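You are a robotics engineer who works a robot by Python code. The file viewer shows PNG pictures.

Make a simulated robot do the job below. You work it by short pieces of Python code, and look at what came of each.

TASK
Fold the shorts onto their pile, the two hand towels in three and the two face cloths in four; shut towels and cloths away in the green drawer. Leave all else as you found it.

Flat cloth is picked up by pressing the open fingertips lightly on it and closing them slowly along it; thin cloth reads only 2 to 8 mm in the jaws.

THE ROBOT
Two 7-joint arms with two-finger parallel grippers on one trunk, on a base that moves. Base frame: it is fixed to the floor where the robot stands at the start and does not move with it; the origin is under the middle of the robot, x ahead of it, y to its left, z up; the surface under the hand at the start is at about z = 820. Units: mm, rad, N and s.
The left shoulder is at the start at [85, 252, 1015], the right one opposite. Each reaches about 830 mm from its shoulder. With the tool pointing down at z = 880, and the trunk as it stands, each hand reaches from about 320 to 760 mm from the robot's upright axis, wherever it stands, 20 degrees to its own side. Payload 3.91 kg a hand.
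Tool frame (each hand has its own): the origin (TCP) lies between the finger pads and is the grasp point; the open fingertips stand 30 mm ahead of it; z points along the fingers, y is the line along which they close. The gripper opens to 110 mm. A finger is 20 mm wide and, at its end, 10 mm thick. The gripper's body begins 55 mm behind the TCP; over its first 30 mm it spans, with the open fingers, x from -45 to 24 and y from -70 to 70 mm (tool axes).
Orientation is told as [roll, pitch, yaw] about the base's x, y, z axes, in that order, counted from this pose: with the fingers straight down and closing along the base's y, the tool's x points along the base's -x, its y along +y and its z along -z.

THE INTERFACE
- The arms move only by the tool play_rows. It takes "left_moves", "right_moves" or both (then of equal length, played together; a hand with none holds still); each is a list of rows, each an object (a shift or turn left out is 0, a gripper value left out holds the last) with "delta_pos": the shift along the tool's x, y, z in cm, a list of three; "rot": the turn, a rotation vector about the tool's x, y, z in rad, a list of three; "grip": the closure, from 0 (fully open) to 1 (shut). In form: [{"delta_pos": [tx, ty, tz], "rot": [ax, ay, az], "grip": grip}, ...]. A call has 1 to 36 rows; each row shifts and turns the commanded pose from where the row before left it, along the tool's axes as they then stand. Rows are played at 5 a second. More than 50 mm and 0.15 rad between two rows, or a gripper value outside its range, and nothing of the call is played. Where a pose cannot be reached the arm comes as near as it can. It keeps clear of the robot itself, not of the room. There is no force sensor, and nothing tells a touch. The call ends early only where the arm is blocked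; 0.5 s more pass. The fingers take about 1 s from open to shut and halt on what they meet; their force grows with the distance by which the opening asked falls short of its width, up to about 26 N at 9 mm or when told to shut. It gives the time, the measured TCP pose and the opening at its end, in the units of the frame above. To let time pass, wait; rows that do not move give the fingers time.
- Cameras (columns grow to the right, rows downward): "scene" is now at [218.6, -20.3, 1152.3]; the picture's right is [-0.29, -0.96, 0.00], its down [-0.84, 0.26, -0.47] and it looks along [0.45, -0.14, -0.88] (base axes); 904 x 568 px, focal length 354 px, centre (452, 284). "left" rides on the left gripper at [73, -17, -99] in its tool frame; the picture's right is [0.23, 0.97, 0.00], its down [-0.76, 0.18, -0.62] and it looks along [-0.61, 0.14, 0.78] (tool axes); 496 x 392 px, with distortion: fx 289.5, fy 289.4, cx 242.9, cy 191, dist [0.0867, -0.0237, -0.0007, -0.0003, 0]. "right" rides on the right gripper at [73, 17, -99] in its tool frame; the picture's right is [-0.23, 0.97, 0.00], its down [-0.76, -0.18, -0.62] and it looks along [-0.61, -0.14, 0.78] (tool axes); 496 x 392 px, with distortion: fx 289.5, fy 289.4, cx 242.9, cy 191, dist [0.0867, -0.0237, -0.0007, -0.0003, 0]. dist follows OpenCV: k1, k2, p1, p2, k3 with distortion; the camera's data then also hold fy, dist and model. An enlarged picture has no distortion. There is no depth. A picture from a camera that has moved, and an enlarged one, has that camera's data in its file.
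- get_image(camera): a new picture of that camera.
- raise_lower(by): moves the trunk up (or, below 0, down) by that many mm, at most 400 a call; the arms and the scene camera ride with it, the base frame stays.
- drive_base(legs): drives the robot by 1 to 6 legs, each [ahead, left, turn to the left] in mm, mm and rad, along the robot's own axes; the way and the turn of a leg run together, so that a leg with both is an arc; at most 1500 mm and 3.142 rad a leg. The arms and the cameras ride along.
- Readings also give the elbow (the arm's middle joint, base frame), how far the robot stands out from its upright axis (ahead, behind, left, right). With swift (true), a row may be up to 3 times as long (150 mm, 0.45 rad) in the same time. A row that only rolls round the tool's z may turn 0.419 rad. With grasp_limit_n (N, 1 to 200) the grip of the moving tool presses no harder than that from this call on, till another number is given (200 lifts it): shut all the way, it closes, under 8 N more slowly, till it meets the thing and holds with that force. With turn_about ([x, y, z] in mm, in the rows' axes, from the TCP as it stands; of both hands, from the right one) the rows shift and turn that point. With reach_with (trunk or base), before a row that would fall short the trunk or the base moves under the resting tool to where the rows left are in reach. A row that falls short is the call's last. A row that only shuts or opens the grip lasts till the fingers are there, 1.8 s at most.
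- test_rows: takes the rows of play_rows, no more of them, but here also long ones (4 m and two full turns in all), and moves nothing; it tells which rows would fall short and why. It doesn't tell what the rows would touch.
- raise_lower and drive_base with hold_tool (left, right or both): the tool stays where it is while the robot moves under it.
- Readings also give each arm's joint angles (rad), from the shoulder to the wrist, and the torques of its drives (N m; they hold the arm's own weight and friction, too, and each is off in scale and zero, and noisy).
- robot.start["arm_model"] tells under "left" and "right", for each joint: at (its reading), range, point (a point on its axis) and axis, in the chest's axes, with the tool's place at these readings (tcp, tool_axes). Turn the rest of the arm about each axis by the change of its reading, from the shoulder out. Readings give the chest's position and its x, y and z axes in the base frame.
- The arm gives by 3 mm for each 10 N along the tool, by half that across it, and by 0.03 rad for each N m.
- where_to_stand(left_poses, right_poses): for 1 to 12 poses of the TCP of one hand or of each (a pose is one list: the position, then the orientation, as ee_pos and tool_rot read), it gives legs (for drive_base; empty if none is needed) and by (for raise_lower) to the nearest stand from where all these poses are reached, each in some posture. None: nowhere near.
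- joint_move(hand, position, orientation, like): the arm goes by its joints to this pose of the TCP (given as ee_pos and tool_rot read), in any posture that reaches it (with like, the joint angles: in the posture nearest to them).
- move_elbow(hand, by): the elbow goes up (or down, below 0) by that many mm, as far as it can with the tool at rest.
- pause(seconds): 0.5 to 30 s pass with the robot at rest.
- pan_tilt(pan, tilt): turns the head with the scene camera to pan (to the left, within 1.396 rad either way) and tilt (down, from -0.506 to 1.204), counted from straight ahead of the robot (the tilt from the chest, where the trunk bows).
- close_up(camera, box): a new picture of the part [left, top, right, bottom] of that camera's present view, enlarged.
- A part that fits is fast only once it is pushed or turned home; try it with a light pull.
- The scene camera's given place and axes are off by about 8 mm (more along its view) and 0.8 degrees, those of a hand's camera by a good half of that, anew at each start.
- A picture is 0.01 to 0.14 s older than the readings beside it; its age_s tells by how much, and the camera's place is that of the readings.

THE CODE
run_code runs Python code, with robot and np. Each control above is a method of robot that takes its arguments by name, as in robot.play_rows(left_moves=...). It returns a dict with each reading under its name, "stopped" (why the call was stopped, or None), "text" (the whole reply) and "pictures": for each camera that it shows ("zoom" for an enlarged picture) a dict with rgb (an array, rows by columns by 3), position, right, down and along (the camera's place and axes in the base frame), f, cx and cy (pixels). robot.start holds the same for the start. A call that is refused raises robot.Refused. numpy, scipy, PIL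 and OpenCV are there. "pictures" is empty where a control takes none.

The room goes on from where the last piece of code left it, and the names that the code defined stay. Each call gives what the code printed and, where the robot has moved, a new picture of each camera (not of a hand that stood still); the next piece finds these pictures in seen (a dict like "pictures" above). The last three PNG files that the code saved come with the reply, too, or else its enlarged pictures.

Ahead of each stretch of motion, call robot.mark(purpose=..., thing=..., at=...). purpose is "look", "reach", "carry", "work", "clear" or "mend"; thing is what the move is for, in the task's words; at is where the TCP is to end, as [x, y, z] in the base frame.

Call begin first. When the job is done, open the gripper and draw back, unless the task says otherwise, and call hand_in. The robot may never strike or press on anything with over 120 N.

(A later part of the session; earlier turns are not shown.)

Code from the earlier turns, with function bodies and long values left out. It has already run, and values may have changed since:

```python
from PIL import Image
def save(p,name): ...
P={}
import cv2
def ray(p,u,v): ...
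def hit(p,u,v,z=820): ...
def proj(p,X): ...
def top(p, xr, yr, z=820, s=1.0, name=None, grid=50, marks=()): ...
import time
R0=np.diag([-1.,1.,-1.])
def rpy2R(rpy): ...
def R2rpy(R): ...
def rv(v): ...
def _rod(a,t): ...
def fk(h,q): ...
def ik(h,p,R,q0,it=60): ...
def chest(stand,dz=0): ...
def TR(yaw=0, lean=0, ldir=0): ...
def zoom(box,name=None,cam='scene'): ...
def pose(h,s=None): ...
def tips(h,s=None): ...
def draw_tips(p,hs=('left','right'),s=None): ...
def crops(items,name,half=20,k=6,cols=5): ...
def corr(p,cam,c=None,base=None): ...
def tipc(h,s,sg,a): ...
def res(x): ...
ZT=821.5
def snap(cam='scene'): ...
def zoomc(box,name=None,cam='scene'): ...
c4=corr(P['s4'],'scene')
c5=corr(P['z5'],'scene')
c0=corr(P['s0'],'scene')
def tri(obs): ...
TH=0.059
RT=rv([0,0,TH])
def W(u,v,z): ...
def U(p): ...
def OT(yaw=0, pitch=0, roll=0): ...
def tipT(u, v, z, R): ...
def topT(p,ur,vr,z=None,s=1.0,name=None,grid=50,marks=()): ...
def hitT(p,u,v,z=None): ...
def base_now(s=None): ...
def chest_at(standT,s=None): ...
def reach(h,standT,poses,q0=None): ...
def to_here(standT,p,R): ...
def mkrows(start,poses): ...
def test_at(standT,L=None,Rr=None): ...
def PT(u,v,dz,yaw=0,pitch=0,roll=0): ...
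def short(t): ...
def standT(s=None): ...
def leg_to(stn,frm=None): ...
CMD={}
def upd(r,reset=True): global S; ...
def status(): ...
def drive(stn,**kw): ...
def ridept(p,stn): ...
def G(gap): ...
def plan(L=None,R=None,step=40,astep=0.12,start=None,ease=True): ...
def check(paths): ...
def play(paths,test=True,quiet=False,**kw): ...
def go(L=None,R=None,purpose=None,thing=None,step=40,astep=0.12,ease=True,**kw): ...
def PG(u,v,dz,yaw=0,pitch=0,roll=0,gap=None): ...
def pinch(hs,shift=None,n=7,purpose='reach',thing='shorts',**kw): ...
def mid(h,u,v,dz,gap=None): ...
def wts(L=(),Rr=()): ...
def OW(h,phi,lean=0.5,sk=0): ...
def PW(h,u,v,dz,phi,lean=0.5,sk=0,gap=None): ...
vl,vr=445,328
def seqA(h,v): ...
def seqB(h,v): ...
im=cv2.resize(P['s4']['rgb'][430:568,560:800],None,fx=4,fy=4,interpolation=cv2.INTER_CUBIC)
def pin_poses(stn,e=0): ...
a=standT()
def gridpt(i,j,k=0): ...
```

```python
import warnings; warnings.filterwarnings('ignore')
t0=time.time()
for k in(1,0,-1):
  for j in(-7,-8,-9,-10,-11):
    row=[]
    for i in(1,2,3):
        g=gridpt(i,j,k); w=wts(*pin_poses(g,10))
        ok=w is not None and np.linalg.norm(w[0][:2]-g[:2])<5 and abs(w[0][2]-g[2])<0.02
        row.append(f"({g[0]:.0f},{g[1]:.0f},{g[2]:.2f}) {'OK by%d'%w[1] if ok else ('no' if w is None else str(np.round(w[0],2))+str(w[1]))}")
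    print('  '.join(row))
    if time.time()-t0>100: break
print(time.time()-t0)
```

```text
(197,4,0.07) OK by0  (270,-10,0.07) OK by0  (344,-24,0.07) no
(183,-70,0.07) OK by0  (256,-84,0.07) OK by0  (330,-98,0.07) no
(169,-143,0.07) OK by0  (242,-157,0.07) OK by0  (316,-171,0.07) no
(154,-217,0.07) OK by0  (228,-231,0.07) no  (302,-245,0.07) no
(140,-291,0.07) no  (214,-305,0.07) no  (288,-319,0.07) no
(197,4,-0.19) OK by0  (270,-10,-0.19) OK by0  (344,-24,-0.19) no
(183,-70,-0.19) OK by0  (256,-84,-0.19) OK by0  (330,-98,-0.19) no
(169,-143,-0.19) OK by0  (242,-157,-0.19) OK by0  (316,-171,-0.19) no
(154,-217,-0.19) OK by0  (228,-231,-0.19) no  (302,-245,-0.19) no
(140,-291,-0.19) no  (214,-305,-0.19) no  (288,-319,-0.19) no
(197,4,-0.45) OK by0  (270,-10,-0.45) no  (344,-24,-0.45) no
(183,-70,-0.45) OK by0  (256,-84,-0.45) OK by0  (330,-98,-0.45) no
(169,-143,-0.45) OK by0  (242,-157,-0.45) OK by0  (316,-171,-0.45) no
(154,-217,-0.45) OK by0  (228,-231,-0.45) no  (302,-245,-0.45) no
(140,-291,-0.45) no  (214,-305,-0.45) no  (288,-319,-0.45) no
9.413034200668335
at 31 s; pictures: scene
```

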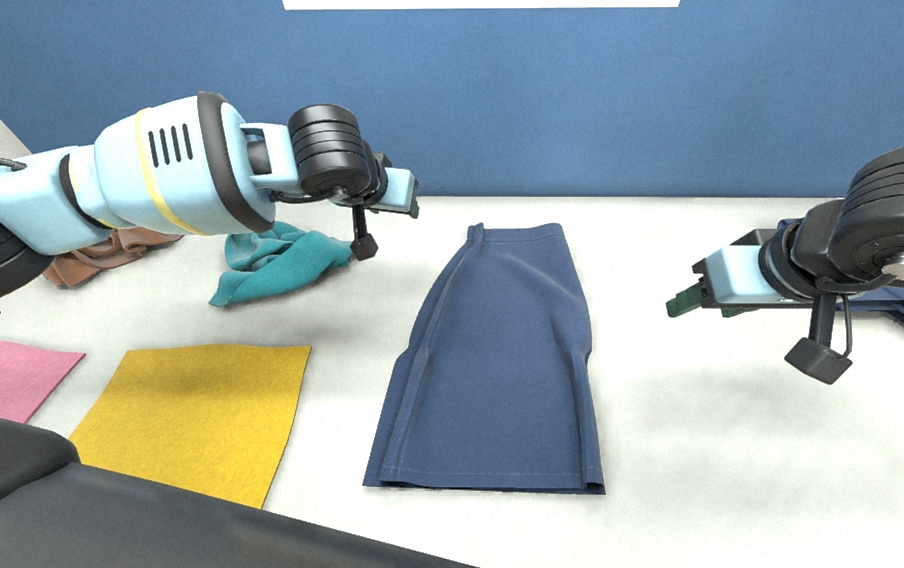

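```python
def seqB(h,v,ph=0.7,sk=0.0):
    return [PW(h,770,v,490,0.6,0.6,sk),PW(h,975,v,290,ph,0.6,sk),PW(h,860,v,200,0.7,0.55,sk),PW(h,752,v,60,0.7,0.5,sk)]
for stn in[(235,-140,0),(235,-140,-0.1),(235,-140,-0.2),(235,-140,-0.3)]:
    pre=lambda h:[PG(stn[0]+500,stn[1]-100+(200 if h=='left' else -200),250,(0.8 if h=='left' else -0.8)+stn[2])]
    print(stn,short(test_at(stn,pre('left')+seqB('left',vl-688),pre('right')+seqB('right',vr-688))))
    print(reach('left',stn,[e[:2] for e in pre('left')+seqB('left',vl-688)])[2],reach('right',stn,[e[:2] for e in pre('right')+seqB('right',vr-688)])[2])
```

```text
(235, -140, 0) every row is in reach
(np.float64(0.1), [2.17, -0.04, -1.19, 0.75, -1.75, 1.02, -1.02], [630.0, 66.0, 1161.0]) (np.float64(0.0), [2.2, 0.65, -1.34, 1.06, -1.28, 1.07, -1.42], [578.0, -574.0, 1159.0])
(235, -140, -0.1) every row is in reach
(np.float64(0.0), [2.16, 0.17, -1.24, 0.98, -1.78, 1.02, -0.87], [657.0, 94.0, 1157.0]) (np.float64(0.0), [2.19, 0.44, -1.29, 0.87, -1.28, 1.11, -1.51], [570.0, -547.0, 1161.0])
(235, -140, -0.2) every row is in reach
(np.float64(0.0), [2.17, 0.36, -1.29, 1.17, -1.79, 1.03, -0.75], [680.0, 114.0, 1157.0]) (np.float64(0.0), [2.2, 0.19, -1.24, 0.57, -1.27, 1.16, -1.66], [562.0, -503.0, 1170.0])
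(235, -140, -0.3) right hand would fall short: row 3 (row 3: the arm is stretched; short by 28.0 mm and 0.017 rad; another posture of the arm reache
(np.float64(0.0), [2.19, 0.54, -1.33, 1.32, -1.81, 1.04, -0.66], [700.0, 128.0, 1158.0]) (np.float64(17.5), [2.26, -0.14, -1.18, 0.08, -1.22, 1.24, -1.93], [546.0, -427.0, 1190.0])
at 31 s; pictures: scene
```

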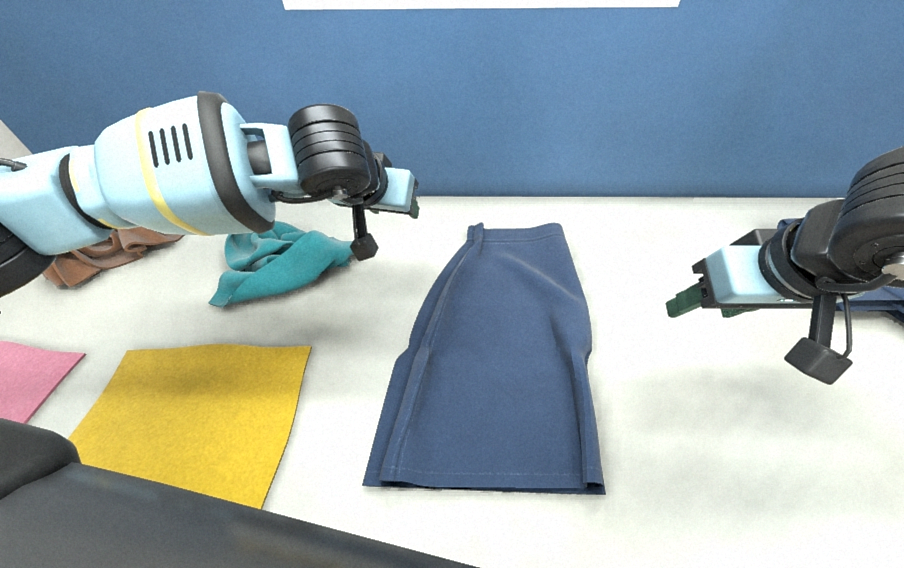

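```python
def corner_pose(R,gap,sg,u,v,dz,a=None):
    if a is None: a=10*np.sign(-R[2,0]) if abs(R[2,0])>0.02 else 0
    return (W(u,v,ZT+dz)-R@np.array([a,sg*gap/2,30]),R,G(gap))
FAR={'left':-1,'right':1}; VF={'left':466,'right':314}
def WB(h,dz,phi,u=993,gap=50,dv=0): return corner_pose(OW(h,phi,0.7,0.45),gap,FAR[h],u,VF[h]+dv,dz)
stn=(272,388,0)
robot.mark(purpose="reach", thing="shorts", at=ridept(pose('left')[0],stn).tolist())
drive(stn)
p=snap(); topT(p,(430,1130),(100,900),name='t1.png');
L=[PG(900,540,110,0.9,0,0,50),WB('left',25,-0.13,990)]; Rr=[PG(860,215,110,-0.9,0,0,50),WB('right',25,-0.13,990)]
pp=plan(L,Rr,astep=0.14); print(len(pp['left']),check(pp))
print(check(plan(L+[WB('left',0,-0.16)],Rr+[WB('right',0,-0.16)],astep=0.14)))
```

```text
t 32.4 stand [269.922 385.855  -0.001] stopped None
left tip [912.6 589.6 947.6] gap 54.9 dev [0. 0. 0.] q [2.046, 0.768, -1.536, 1.84, -2.215, 1.274, -1.976] tq [16.62, 1.28, 9.26, 0.78, -0.72, -0.29, -0.06]
right tip [791.8 158.7 944.9] gap 54.6 dev [0. 0. 0.] q [2.18, 0.958, -1.593, 2.093, -1.81, 1.365, -2.168] tq [15.78, -0.8, 11.99, 0.05, -0.16, -0.47, 0.15]
19 every row is in reach
every row is in reach
at 32 s; pictures: scene, right, left, t1.png
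```

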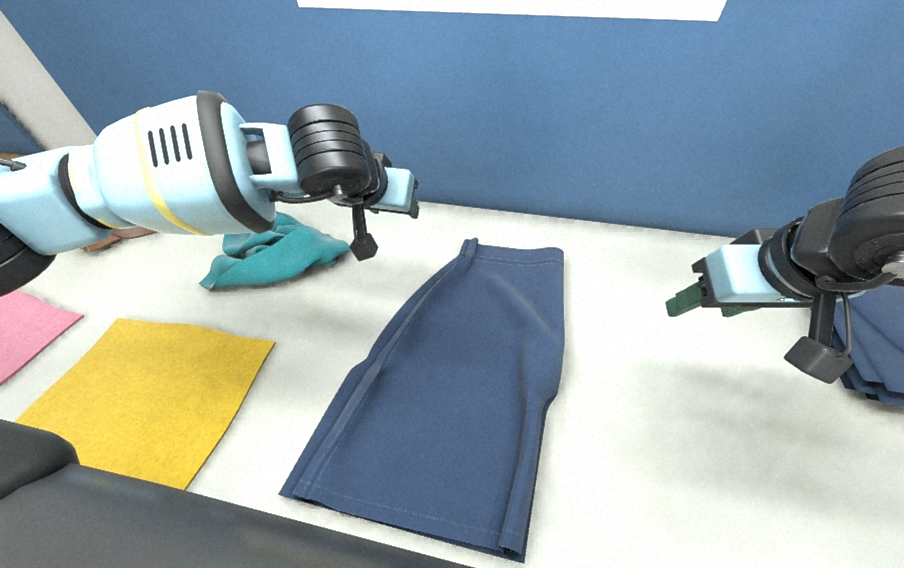

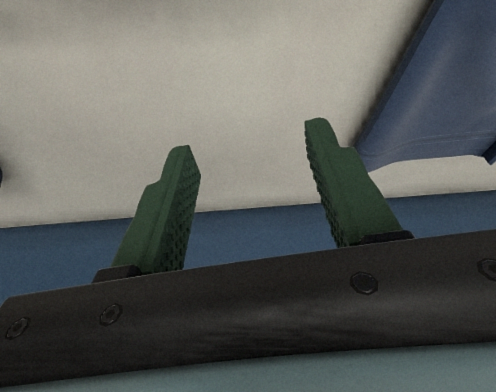

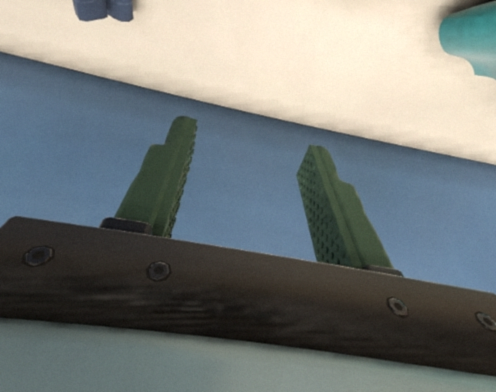

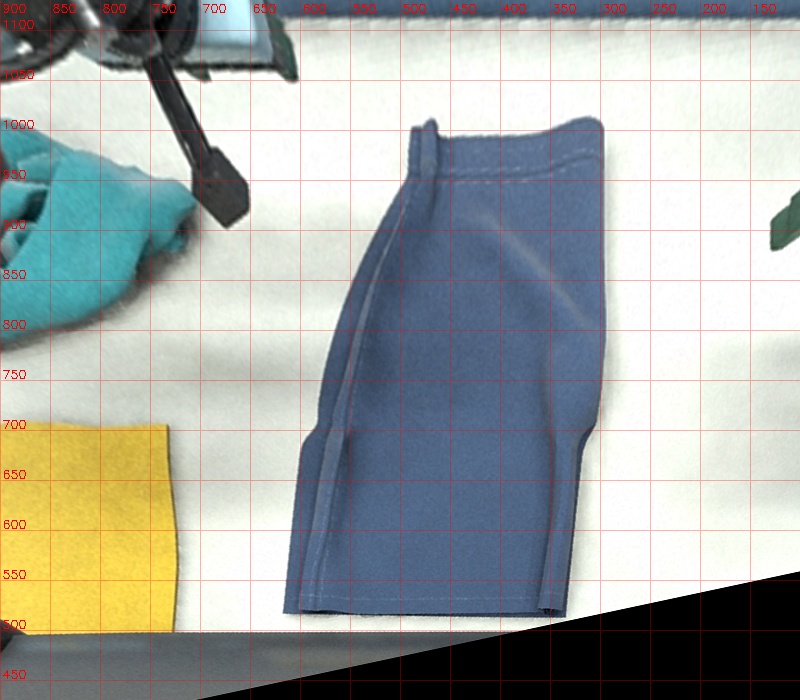

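```python
go(L,Rr,purpose='reach',thing='shorts',astep=0.14)
def markpts(cam,pts,name,box=None):
    p=zoomc(box,None,cam) if box else snap(cam); im=p['rgb'].copy()
    for q in pts:
        u,v=proj(p,q); cv2.drawMarker(im,(int(round(float(u))),int(round(float(v)))),(255,0,0),cv2.MARKER_CROSS,9,1)
    Image.fromarray(im).save(name); return p
def fcorners(e,gap):
    return [e[0]+e[1]@np.array([a,sg*gap/2,30]) for sg in(-1,1) for a in(-10,10)]
for h,n in(('left','a.png'),('right','b.png')):
    markpts(h,fcorners(WB(h,0,-0.16),50),n,[110,40,410,277])
```

```text
t 36.6 stand [269.828 385.961  -0.001] stopped None
left tip [971.  449.4 856.2] gap 50.7 dev [-0.7  0.7  0. ] q [1.723, 0.309, -1.115, 0.906, -1.517, 1.127, -0.674] tq [21.21, 1.37, 6.84, 4.42, 0.37, -0.43, 0.0]
right tip [970.8 332.2 856. ] gap 50.7 dev [-0.8  1.   0. ] q [1.817, 0.307, -1.339, 0.881, -1.326, 1.037, -0.682] tq [24.91, 0.7, 9.93, 3.36, 0.39, -0.82, 0.23]
at 37 s; pictures: scene, right, left, a.png, b.png
```

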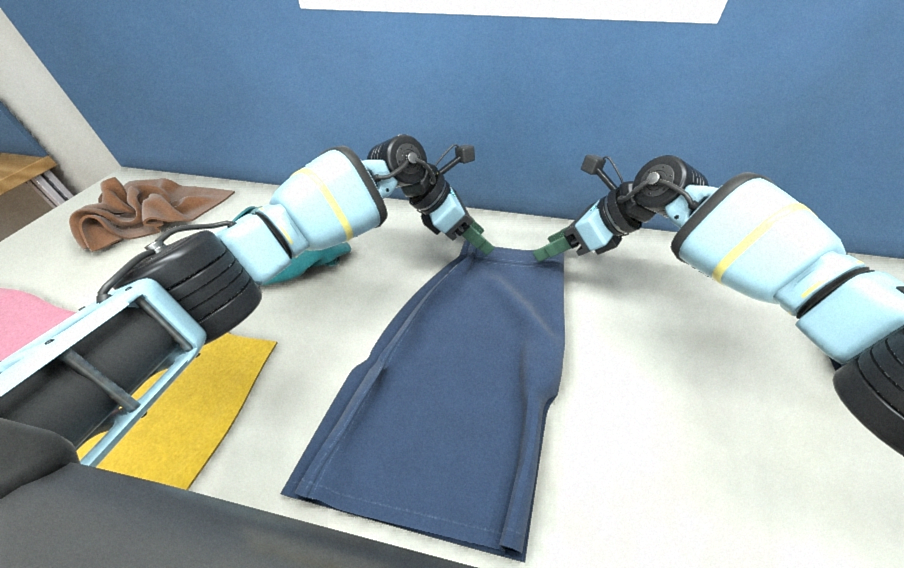

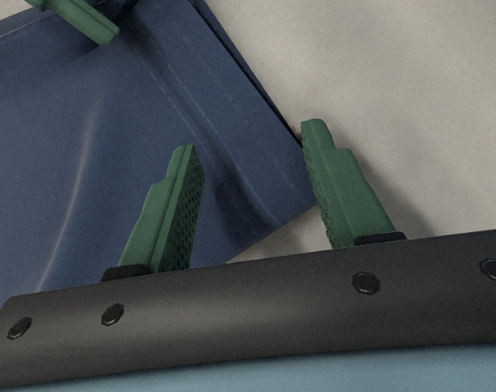

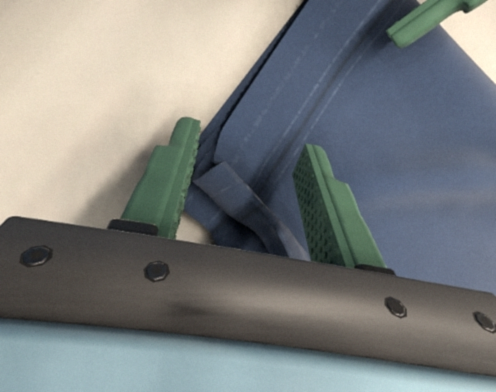

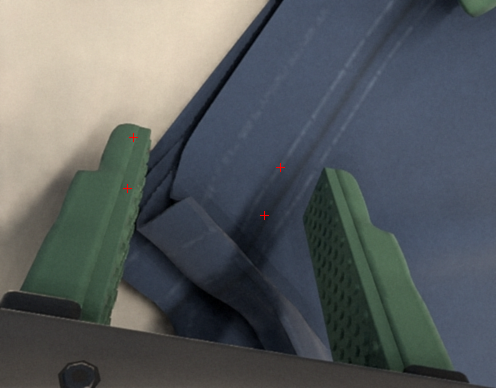

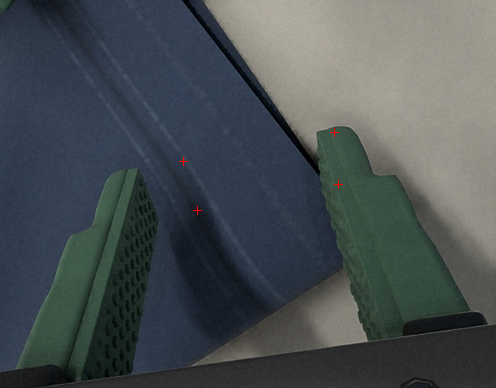

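```python
go([WB('left',8,-0.16,994),WB('left',0,-0.16,994)],[WB('right',8,-0.16,997),WB('right',0,-0.16,997)],purpose='reach',thing='shorts',step=[10,4])
zoom([130,60,390,265],'a.png','left');zoom([130,60,390,265],'b.png','right');zoom([440,200,600,300],'c.png');
```

```text
t 38.1 stand [269.828 385.961  -0.001] stopped None
left tip [975.2 449.5 832.9] gap 50.7 dev [-0.9  0.6  1. ] q [1.721, 0.274, -1.107, 0.815, -1.492, 1.131, -0.731] tq [18.89, 1.1, 4.92, 3.8, 0.11, -0.28, -0.01]
right tip [978.2 331.5 832. ] gap 50.7 dev [-0.9  0.3  0.1] q [1.801, 0.255, -1.311, 0.757, -1.302, 1.056, -0.768] tq [23.92, -0.32, 9.42, 2.68, 0.64, -0.61, 0.18]
at 38 s; pictures: scene, right, left, a.png, b.png, c.png
```

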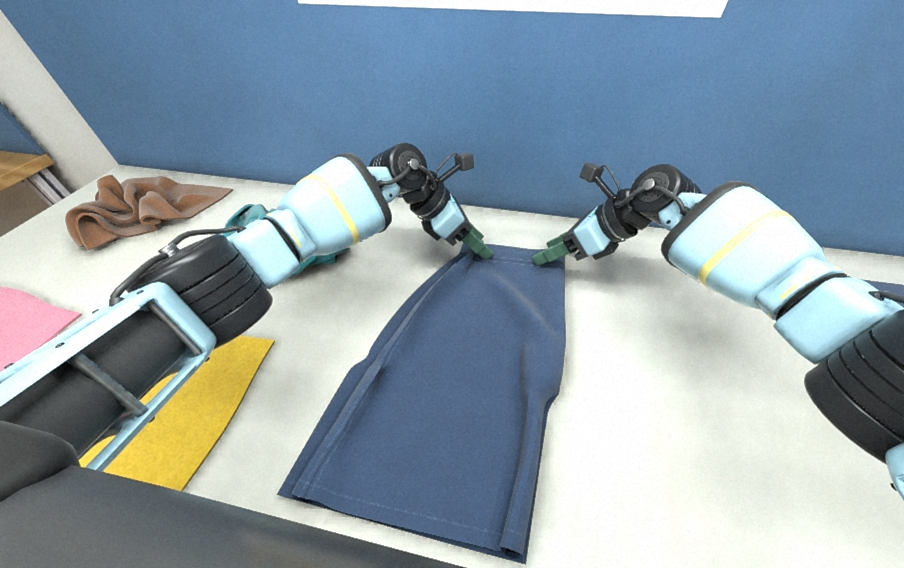

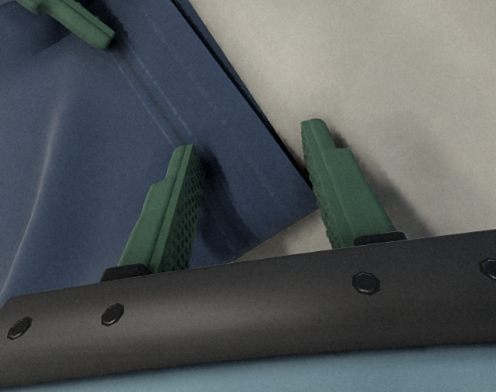

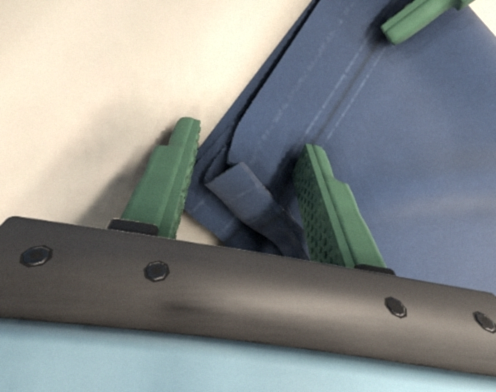

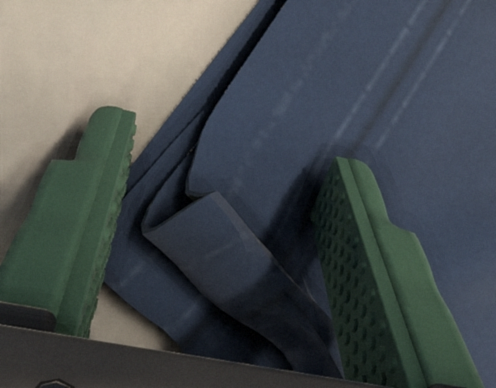

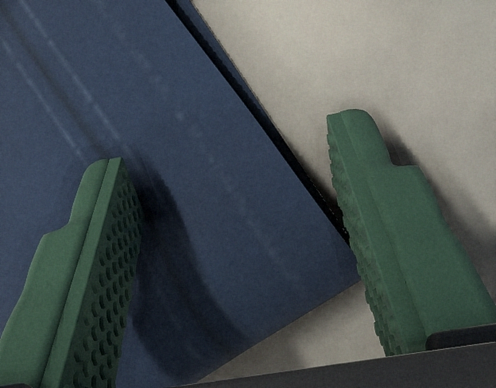

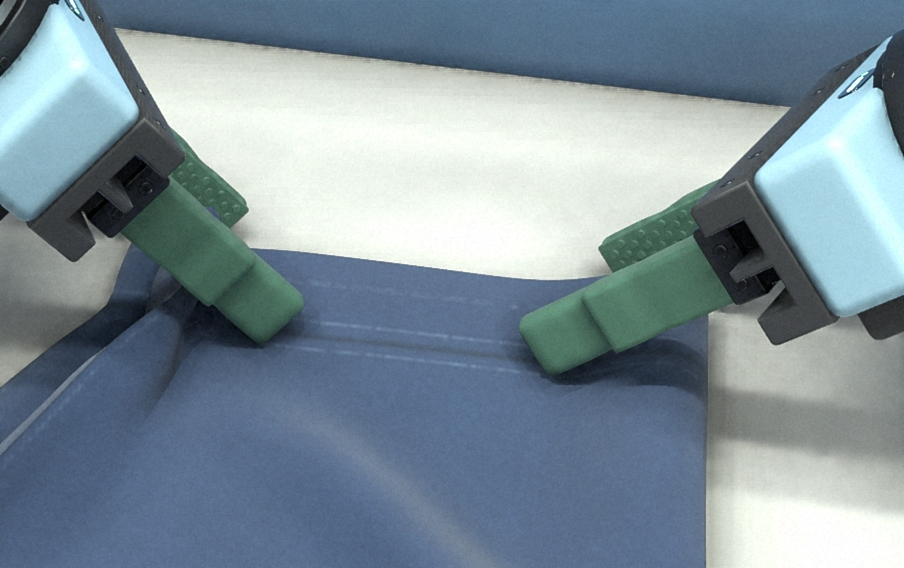

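```python
go([WB('left',-0.5,-0.09,994)],[WB('right',-2.5,-0.16,997)],step=4,ease=False)
go([WB('left',-0.5,-0.05,994)],[WB('right',-2.5,-0.08,997)],step=4,ease=False)
zoom([440,200,600,300],'c.png');
```

```text
t 38.7 stand [269.822 385.861  -0.001] stopped None
left tip [975.3 449.4 831.2] gap 50.7 dev [-0.1  0.9  1.6] q [1.709, 0.305, -1.129, 0.902, -1.541, 1.079, -0.696] tq [18.51, 1.49, 5.41, 3.63, -0.08, -0.42, -0.08]
right tip [978.1 331.4 830.6] gap 50.7 dev [-1.   0.2  1.2] q [1.798, 0.255, -1.311, 0.757, -1.302, 1.052, -0.77] tq [23.48, 0.65, 8.71, 3.64, 0.36, -0.73, 0.15]
t 39.4 stand [269.928 385.955  -0.001] stopped None
left tip [974.6 449.4 831.2] gap 50.7 dev [-0.6  1.1  2.4] q [1.7, 0.328, -1.141, 0.958, -1.573, 1.045, -0.674] tq [17.97, 1.06, 5.3, 2.98, -0.11, 0.02, -0.18]
right tip [977.5 332.5 829.2] gap 50.7 dev [-0.8  1.   1.8] q [1.796, 0.295, -1.344, 0.864, -1.361, 0.983, -0.717] tq [21.46, 0.29, 8.4, 3.06, 0.14, -0.5, 0.14]
at 39 s; pictures: scene, right, left, c.png
```

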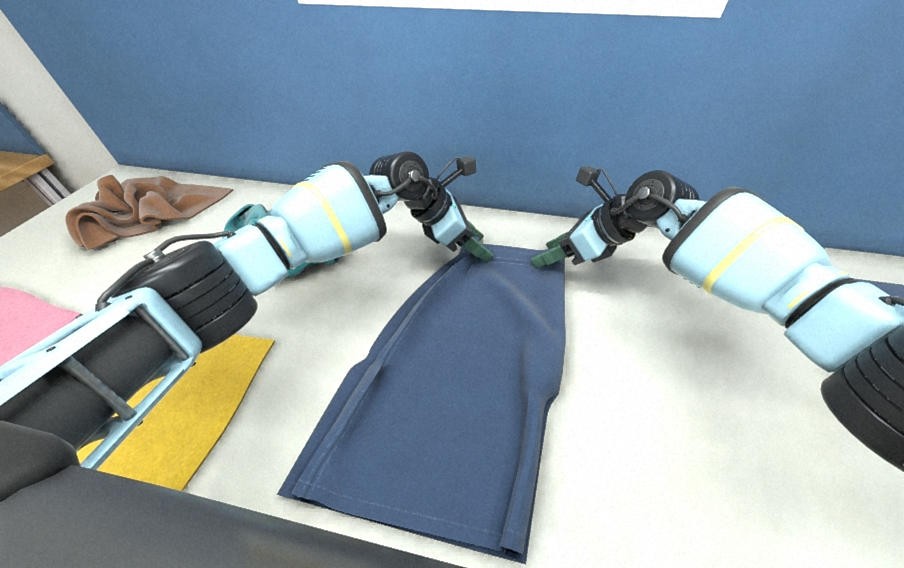

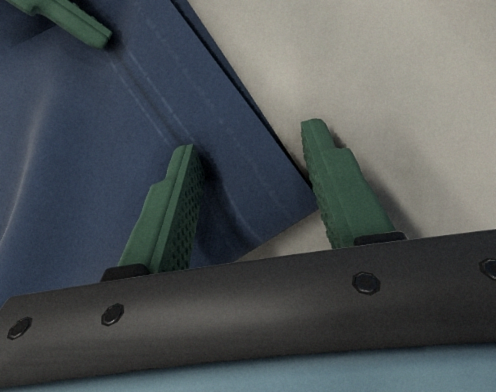

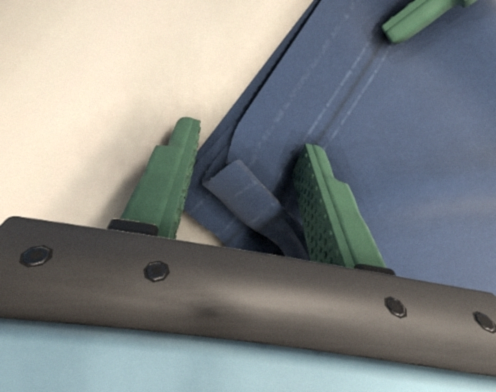

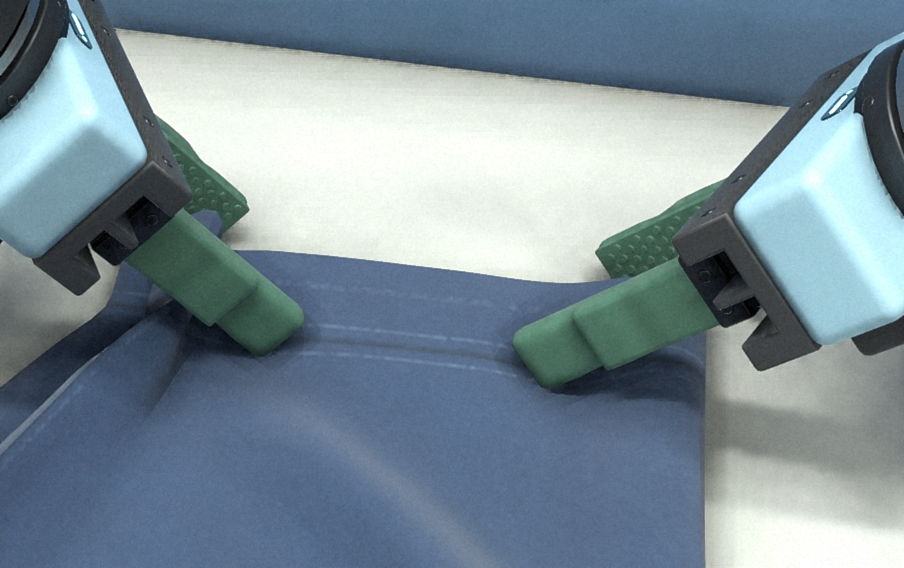

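```python
paths={}
for h in('left','right'):
    p,R=CMD[h]; sg=-FAR[h]; c=U(p+R@np.array([-10,sg*25,30])); paths[h]=[]
    for g,ph in zip([46,40,34,28,22,16,10,4,0,0],[0.08,0.095,0.11,0.125,0.13,0.13,0.13,0.13,0.13,0.13]):
        e=corner_pose(OW(h,-ph,0.7,0.45),max(g,12),sg,c[0],c[1],c[2]-ZT); paths[h].append((e[0],e[1],G(g)))
robot.mark(purpose='reach',thing='shorts',at=paths['left'][-1][0].tolist())
play(paths)
zoom([130,60,390,265],'a.png','left');zoom([130,60,390,265],'b.png','right');zoom([440,200,600,300],'c.png');
```

```text
t 46.8 stand [269.822 385.861  -0.001] stopped None
left tip [958.2 440.8 832.3] gap 7.8 dev [-0.2  0.6  3.1] q [1.691, 0.332, -1.131, 0.981, -1.534, 1.089, -0.632] tq [17.07, 1.65, 4.4, 2.39, -0.43, 0.18, -0.15]
right tip [959.8 341.8 830.9] gap 7.2 dev [-1.8  2.1  2.2] q [1.785, 0.328, -1.347, 0.956, -1.36, 0.979, -0.644] tq [20.64, 0.92, 8.42, 2.16, 0.02, -0.14, 0.22]
at 47 s; pictures: scene, right, left, a.png, b.png, c.png
```

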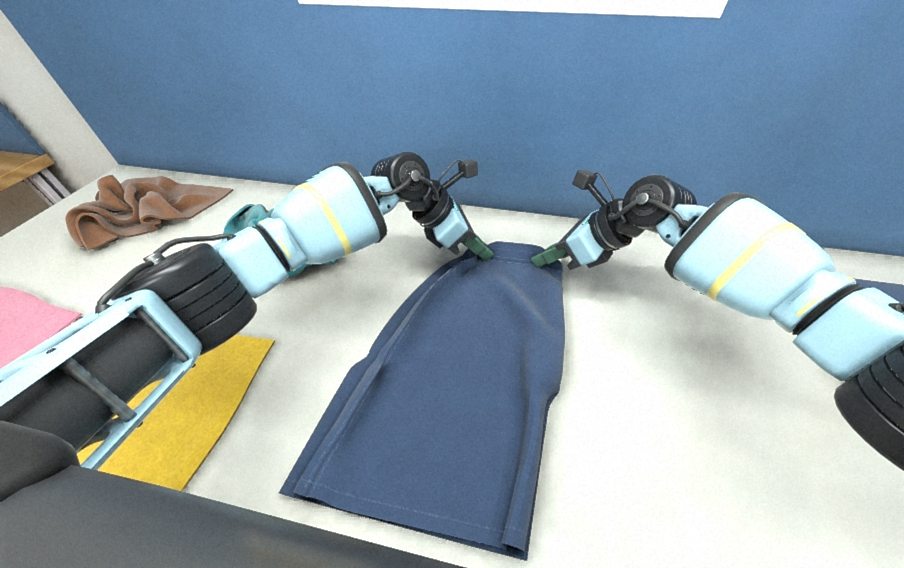

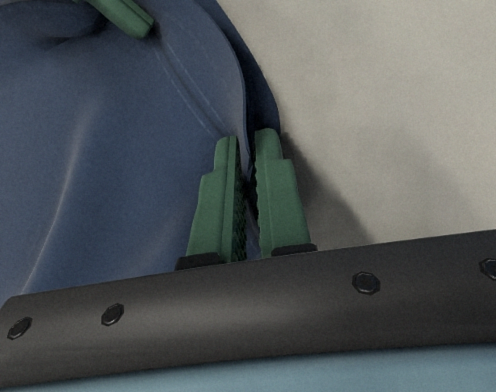

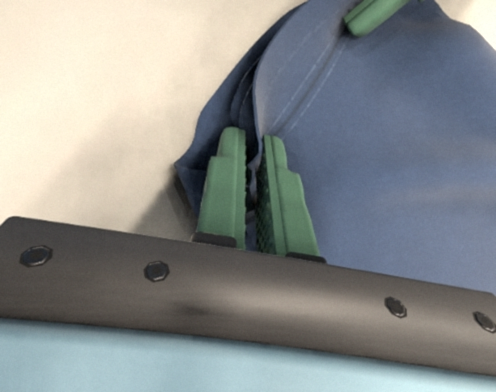

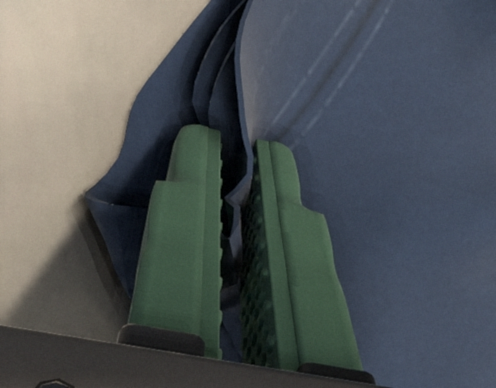

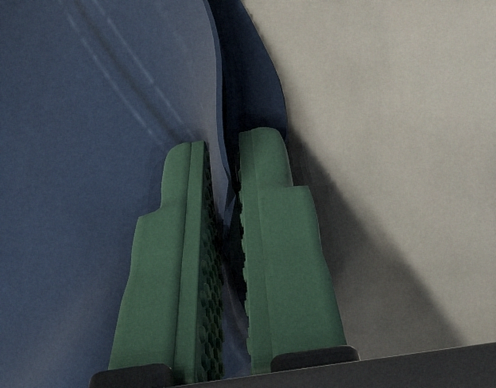

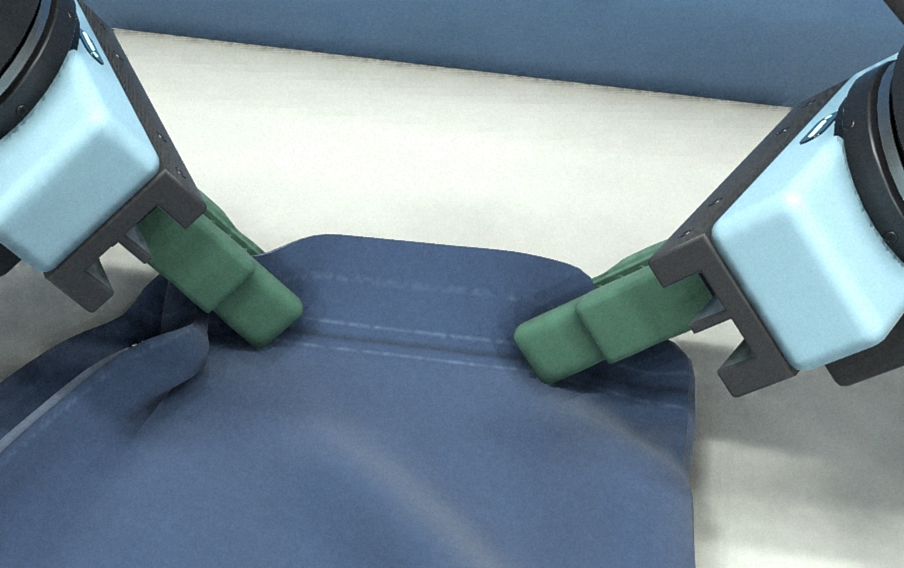

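```python
def PC(h,u,v,dz,phi,lean=0.7,sk=0,gap=None):
    R=OW(h,phi,lean,sk); return (W(u,v,ZT+dz)-R@np.array([0,0,30]),R,None if gap is None else G(gap))
VL,VR=442,340
L=[PC('left',945,VL,70,-0.02,0.7,0.35),PC('left',870,VL+1,280,0.3,0.7,0.15),PC('left',800,VL+1,505,0.55,0.7,0)]
Rr=[PC('right',945,VR,70,-0.02,0.7,0.35),PC('right',870,VR-1,280,0.3,0.7,0.15),PC('right',800,VR-1,505,0.55,0.7,0)]
go(L,Rr,purpose='carry',thing='shorts',step=[20,35,35])
```

```text
t 50.9 stand [269.822 385.861  -0.001] stopped None
left tip [ 798.9  443.1 1325.4] gap 6.3 dev [-1.   0.1 -1.1] q [2.424, 0.456, -0.881, 1.442, -1.422, 1.571, -0.606] tq [16.82, 1.79, 6.73, -1.04, -0.72, -0.65, -0.06]
right tip [ 799.9  341.5 1325.7] gap 6.9 dev [-0.   2.5 -0.8] q [2.546, 0.489, -1.094, 1.424, -1.29, 1.431, -0.628] tq [18.38, 0.51, 9.87, -3.28, -0.38, -0.72, 0.17]
at 51 s; pictures: scene, right, left
```

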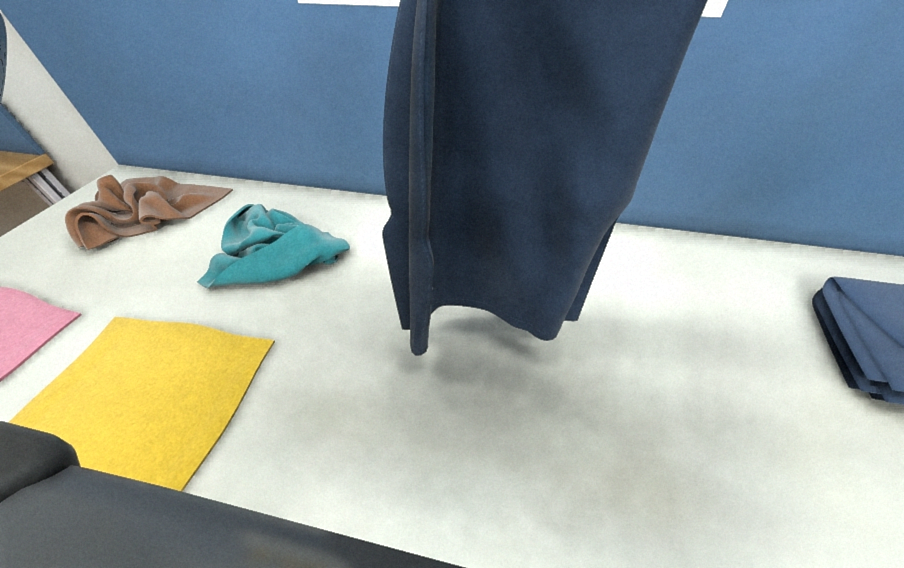

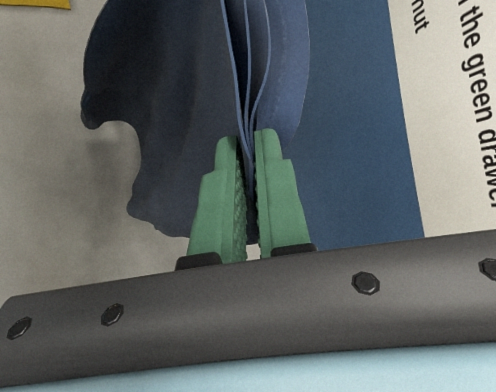

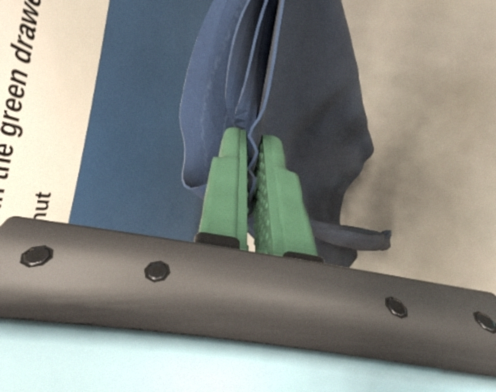

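```python
zoom([330,170,660,377],'a.png');zoom([220,0,496,280],'b.png','left');zoom([40,0,340,280],'c.png','right');
pS=snap();pL=snap('left');pR=snap('right')
print(U(tri([(pS,420,354),(pL,390,240),(pR,88,122)])),U(tri([(pS,546,339),(pR,133,210)])))
```

```text
[703.748 493.764 873.009] [759.737 331.867 870.244]
at 56 s; pictures: a.png, b.png, c.png
```

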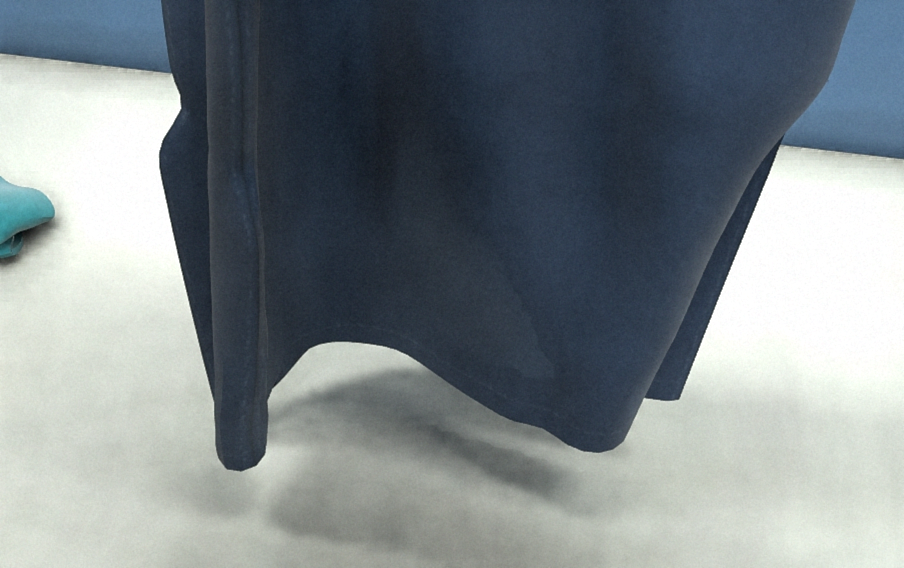

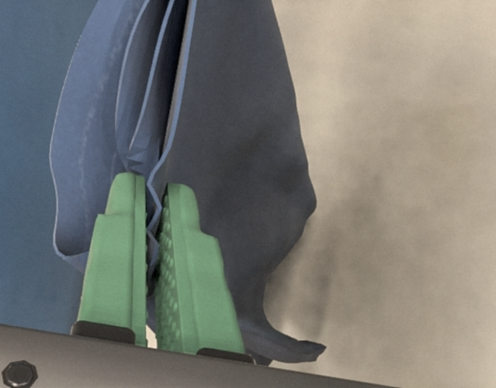

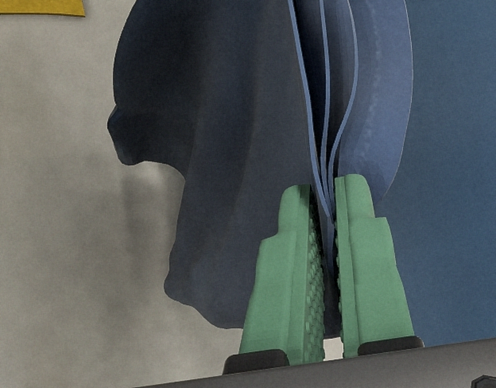

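```python
go([PC('left',800,VL+1,530,0.55,0.7,0)],[PC('right',800,VR-1,530,0.55,0.7,0)],purpose='carry',thing='shorts',step=14,ease=False,quiet=True)
stn=(235,-135,-0.03)
robot.mark(purpose="carry", thing="shorts", at=ridept(pose('left')[0],stn).tolist())
drive(stn)
r=robot.pan_tilt(pan=-0.15,tilt=0.72); upd(r)
pS=snap();pL=snap('left');pR=snap('right')
```

```text
t 62.4 stand [ 232.323 -140.443   -0.044] stopped None
left tip [ 763.3 -105.1 1350.7] gap 6.3 dev [0. 0. 0.] q [2.482, 0.419, -0.876, 1.346, -1.412, 1.606, -0.634] tq [16.25, 1.58, 6.51, -1.0, -0.68, -0.56, 0.0]
right tip [ 760.8 -207.  1350.8] gap 6.9 dev [0. 0. 0.] q [2.592, 0.447, -1.082, 1.326, -1.274, 1.473, -0.658] tq [18.01, 0.76, 9.39, -2.59, -0.35, -0.61, 0.2]
at 66 s; pictures: scene, right, left
```

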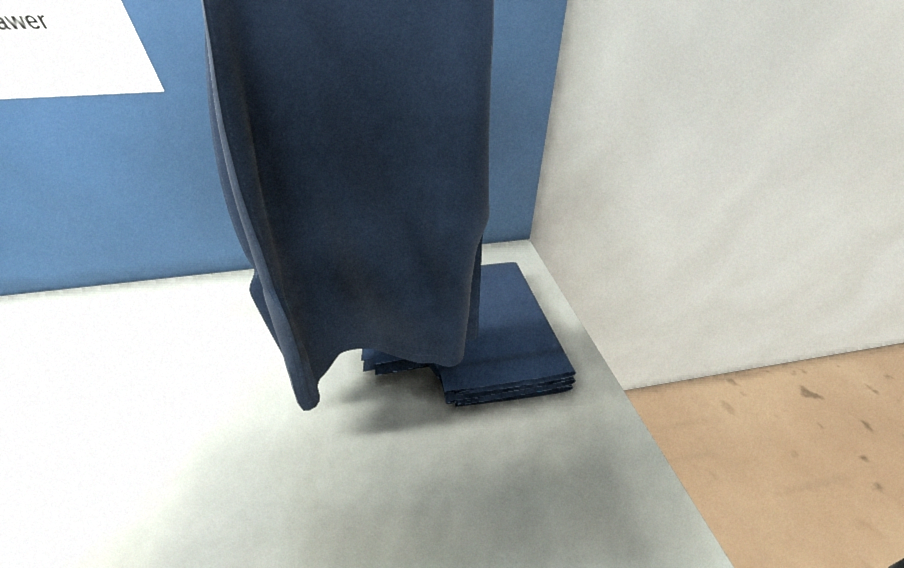

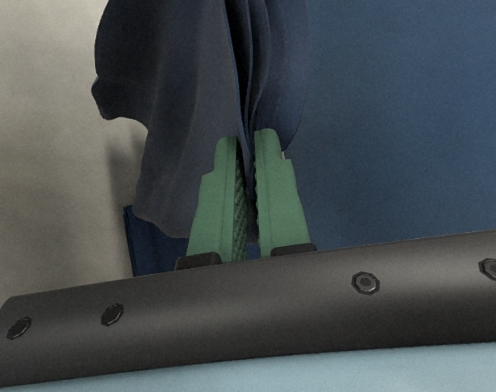

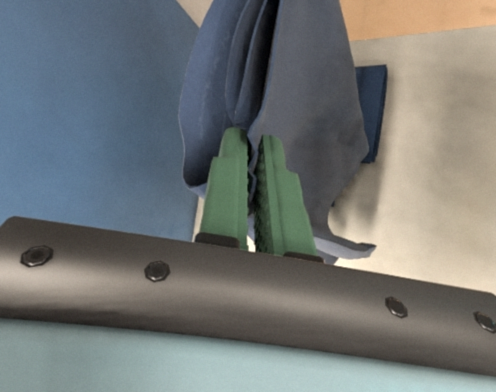

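```python
pS=snap();pL=snap('left');pR=snap('right')
zS=zoomc([230,220,590,446],'a.png');zL=zoomc([250,100,450,290],'b.png','left');zR=zoomc([60,40,260,270],'c.png','right')
```

```text
at 66 s; pictures: a.png, b.png, c.png
```

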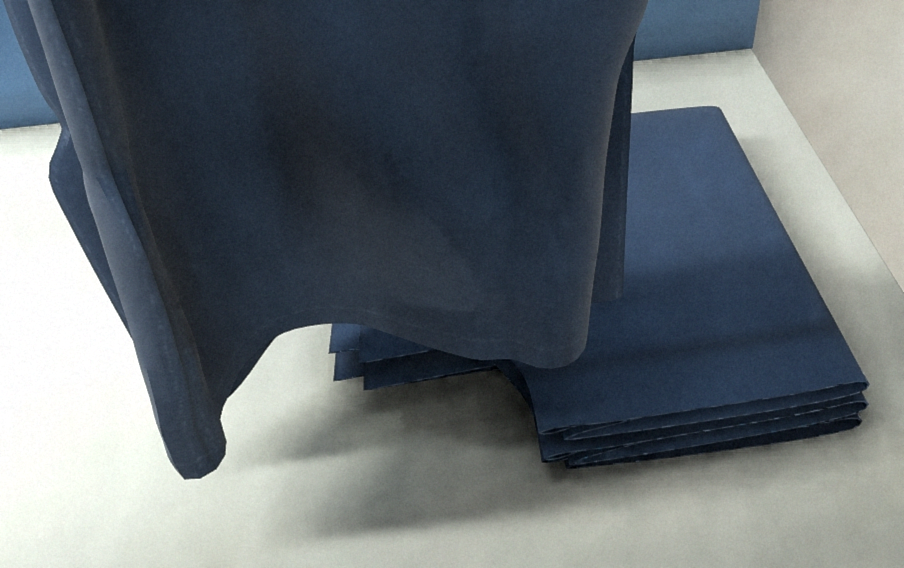

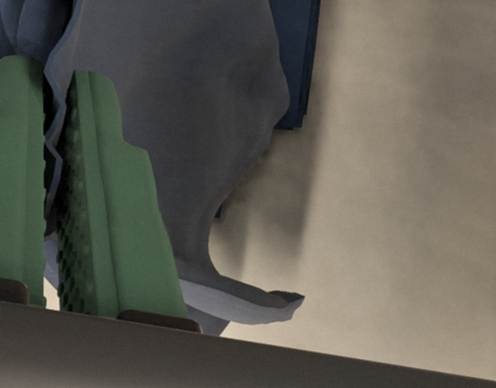

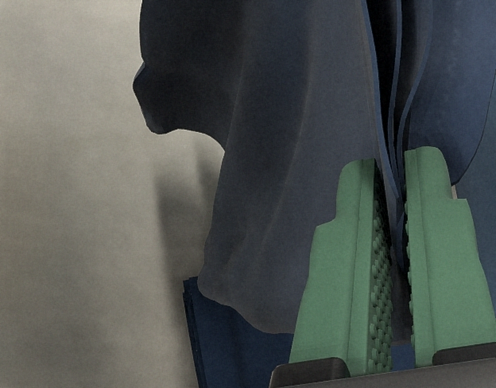

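```python
print('flange tip',U(tri([(zS,195,478),(zL,304,297),(zR,152,130)])))
print('U bottom',U(tri([(zS,310,324),(zL,208,250)])))
print('inner bulge',U(tri([(zS,560,368),(zR,200,290)])))
print('inner corner lower leg',hitT(zS,623,297,905),' upper inner',U(tri([(zS,600,300),(zR,275,333)])))
for n,(u,v),z in [('top waist L',(540,430),860),('top waist R',(866,381),860),('top far R',(718,107),861),('bot waist L',(570,468),823),('bot waist R',(860,428),823),('hem top L',(329,352),848)]:
    print(n,hitT(zS,u,v,z))
print(U(tri([(zS,718,107),(c5,660,97)])),U(tri([(zS,540,430),(c5,362,397)])),U(tri([(zS,329,352),(c5,82,271)])))
```

```text
flange tip [692.971 -36.323 899.042]
U bottom [773.331 -75.954 901.336]
inner bulge [ 720.046 -216.092  900.807]
inner corner lower leg [ 759.223 -257.507  905.   ]  upper inner [ 799.109 -270.49   855.727]
top waist L [ 711.332 -200.86   860.   ]
top waist R [ 709.244 -391.935  860.   ]
top far R [ 977.217 -388.885  861.   ]
bot waist L [ 707.129 -216.98   823.   ]
bot waist R [ 701.79  -393.128  823.   ]
hem top L [796.726 -82.259 848.   ]
[ 973.068 -386.82   864.548] [ 715.453 -201.133  853.895] [796.22  -82.055 849.208]
at 66 s; pictures: none, as the robot has not moved
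```

```python
def HP(u,vm,dz,phi,w=104,lean=0.7,gap=None,yaw=0):
    Rz=rv([0,0,yaw]); out=[]
    for h,s in(('left',1),('right',-1)):
        R=Rz@OW(h,phi,lean,0); t=W(u,vm,ZT+dz)+RT@Rz@np.array([0,s*w/2,0])
        out.append((t-R@np.array([0,0,30]),R,None if gap is None else G(gap)))
    return out
def two(seq): return [e[0] for e in seq],[e[1] for e in seq]
for um,ph in((600,0.15),(620,0.2),(640,0.3)):
    seq=[HP(680,-150,480,0.35),HP(675,-155,443,0.35),HP(um,-290,440,ph),HP(740,-294,340,0.4),HP(975,-294,290,0.7),HP(860,-294,200,0.7),HP(752,-294,60,0.6)]
    print(um,short(check(plan(*two(seq)))))
```

```text
600 left hand would fall short: row 6, 7, 8, 9 (row 6: the arm would meet the robot's body; short by 11.0 mm and 0.017 rad; another po
620 left hand would fall short: row 6, 7, 8 (row 6: the arm would meet the robot's body; short by 24.0 mm and 0.017 rad; another postu
640 left hand would fall short: row 6, 7, 8 (row 6: the arm would meet the robot's body; short by 19.0 mm and 0.0 rad; another posture
at 66 s; pictures: scene
```

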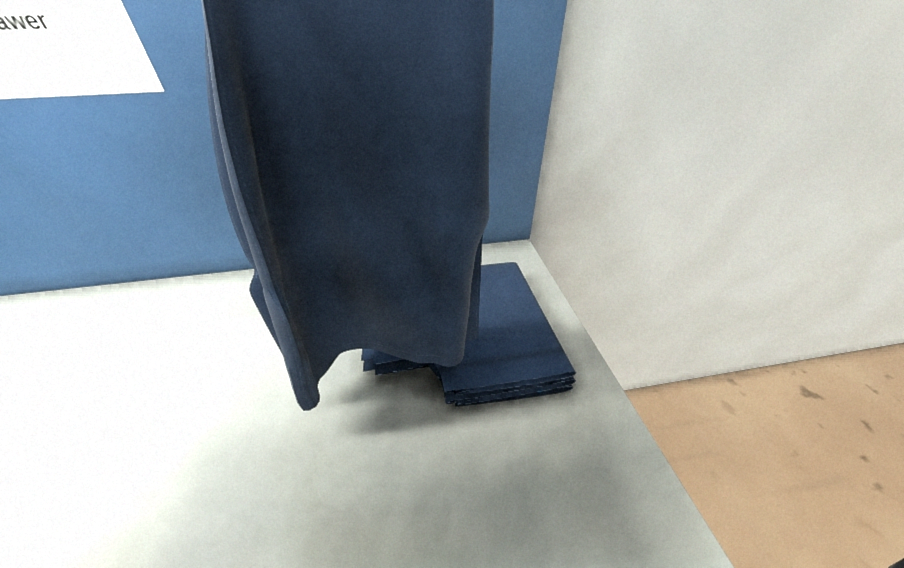

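```python
for u0,um,ph,ln in((685,600,-0.1,0.7),(685,620,0,0.7),(685,630,0.05,0.7),(685,650,0.15,0.7),(685,610,0.1,0.9),(685,620,0.15,1.0)):
    seq=[HP(u0,-150,480,ph+0.15,lean=ln),HP(u0-5,-155,443,ph+0.15,lean=ln),HP(um,-290,440,ph,lean=ln),HP(740,-294,340,0.3),HP(975,-294,290,0.7),HP(860,-294,200,0.7),HP(752,-294,60,0.6)]
    print(um,ph,ln,short(check(plan(*two(seq)))))
```

```text
600 -0.1 0.7 every row is in reach
620 0 0.7 every row is in reach
630 0.05 0.7 every row is in reach
650 0.15 0.7 every row is in reach
610 0.1 0.9 left hand would fall short: row 9 (row 9: the arm would meet the robot's body; short by 30.0 mm and 0.035 rad; another posture of 
620 0.15 1.0 every row is in reach
at 66 s; pictures: scene
```

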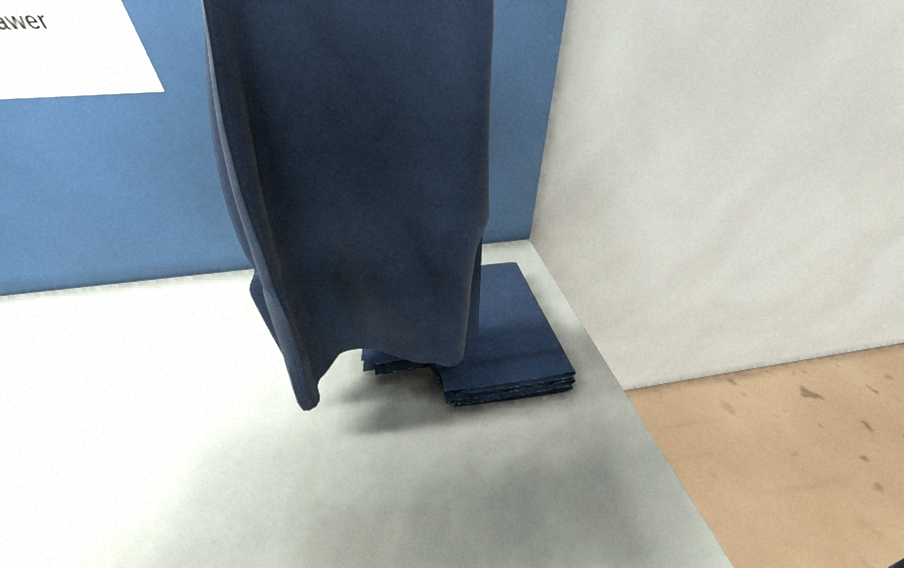

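```python
seq=[HP(700,-130,505,0.3),HP(678,-135,447,0.15),HP(650,-210,441,0.07),HP(620,-294,440,0.0)]
go(*two(seq),purpose='work',thing='shorts',step=[28,20,20,20])
pS=snap();pL=snap('left');pR=snap('right')
```

```text
t 69.0 stand [ 232.235 -140.238   -0.044] stopped None
left tip [ 619.4 -243.2 1261.8] gap 6.0 dev [-0.6 -1.   0.2] q [2.412, 0.206, -0.946, 1.593, -1.211, 1.511, 0.082] tq [15.34, 3.94, 8.05, -1.39, -0.2, -0.17, -0.04]
right tip [ 619.3 -344.5 1261.4] gap 6.6 dev [-0.9  1.4 -0.2] q [2.393, 0.89, -0.935, 1.707, -0.791, 1.737, -0.367] tq [15.35, -0.82, 8.57, -3.08, 0.07, 0.13, 0.19]
at 70 s; pictures: scene, right, left
```

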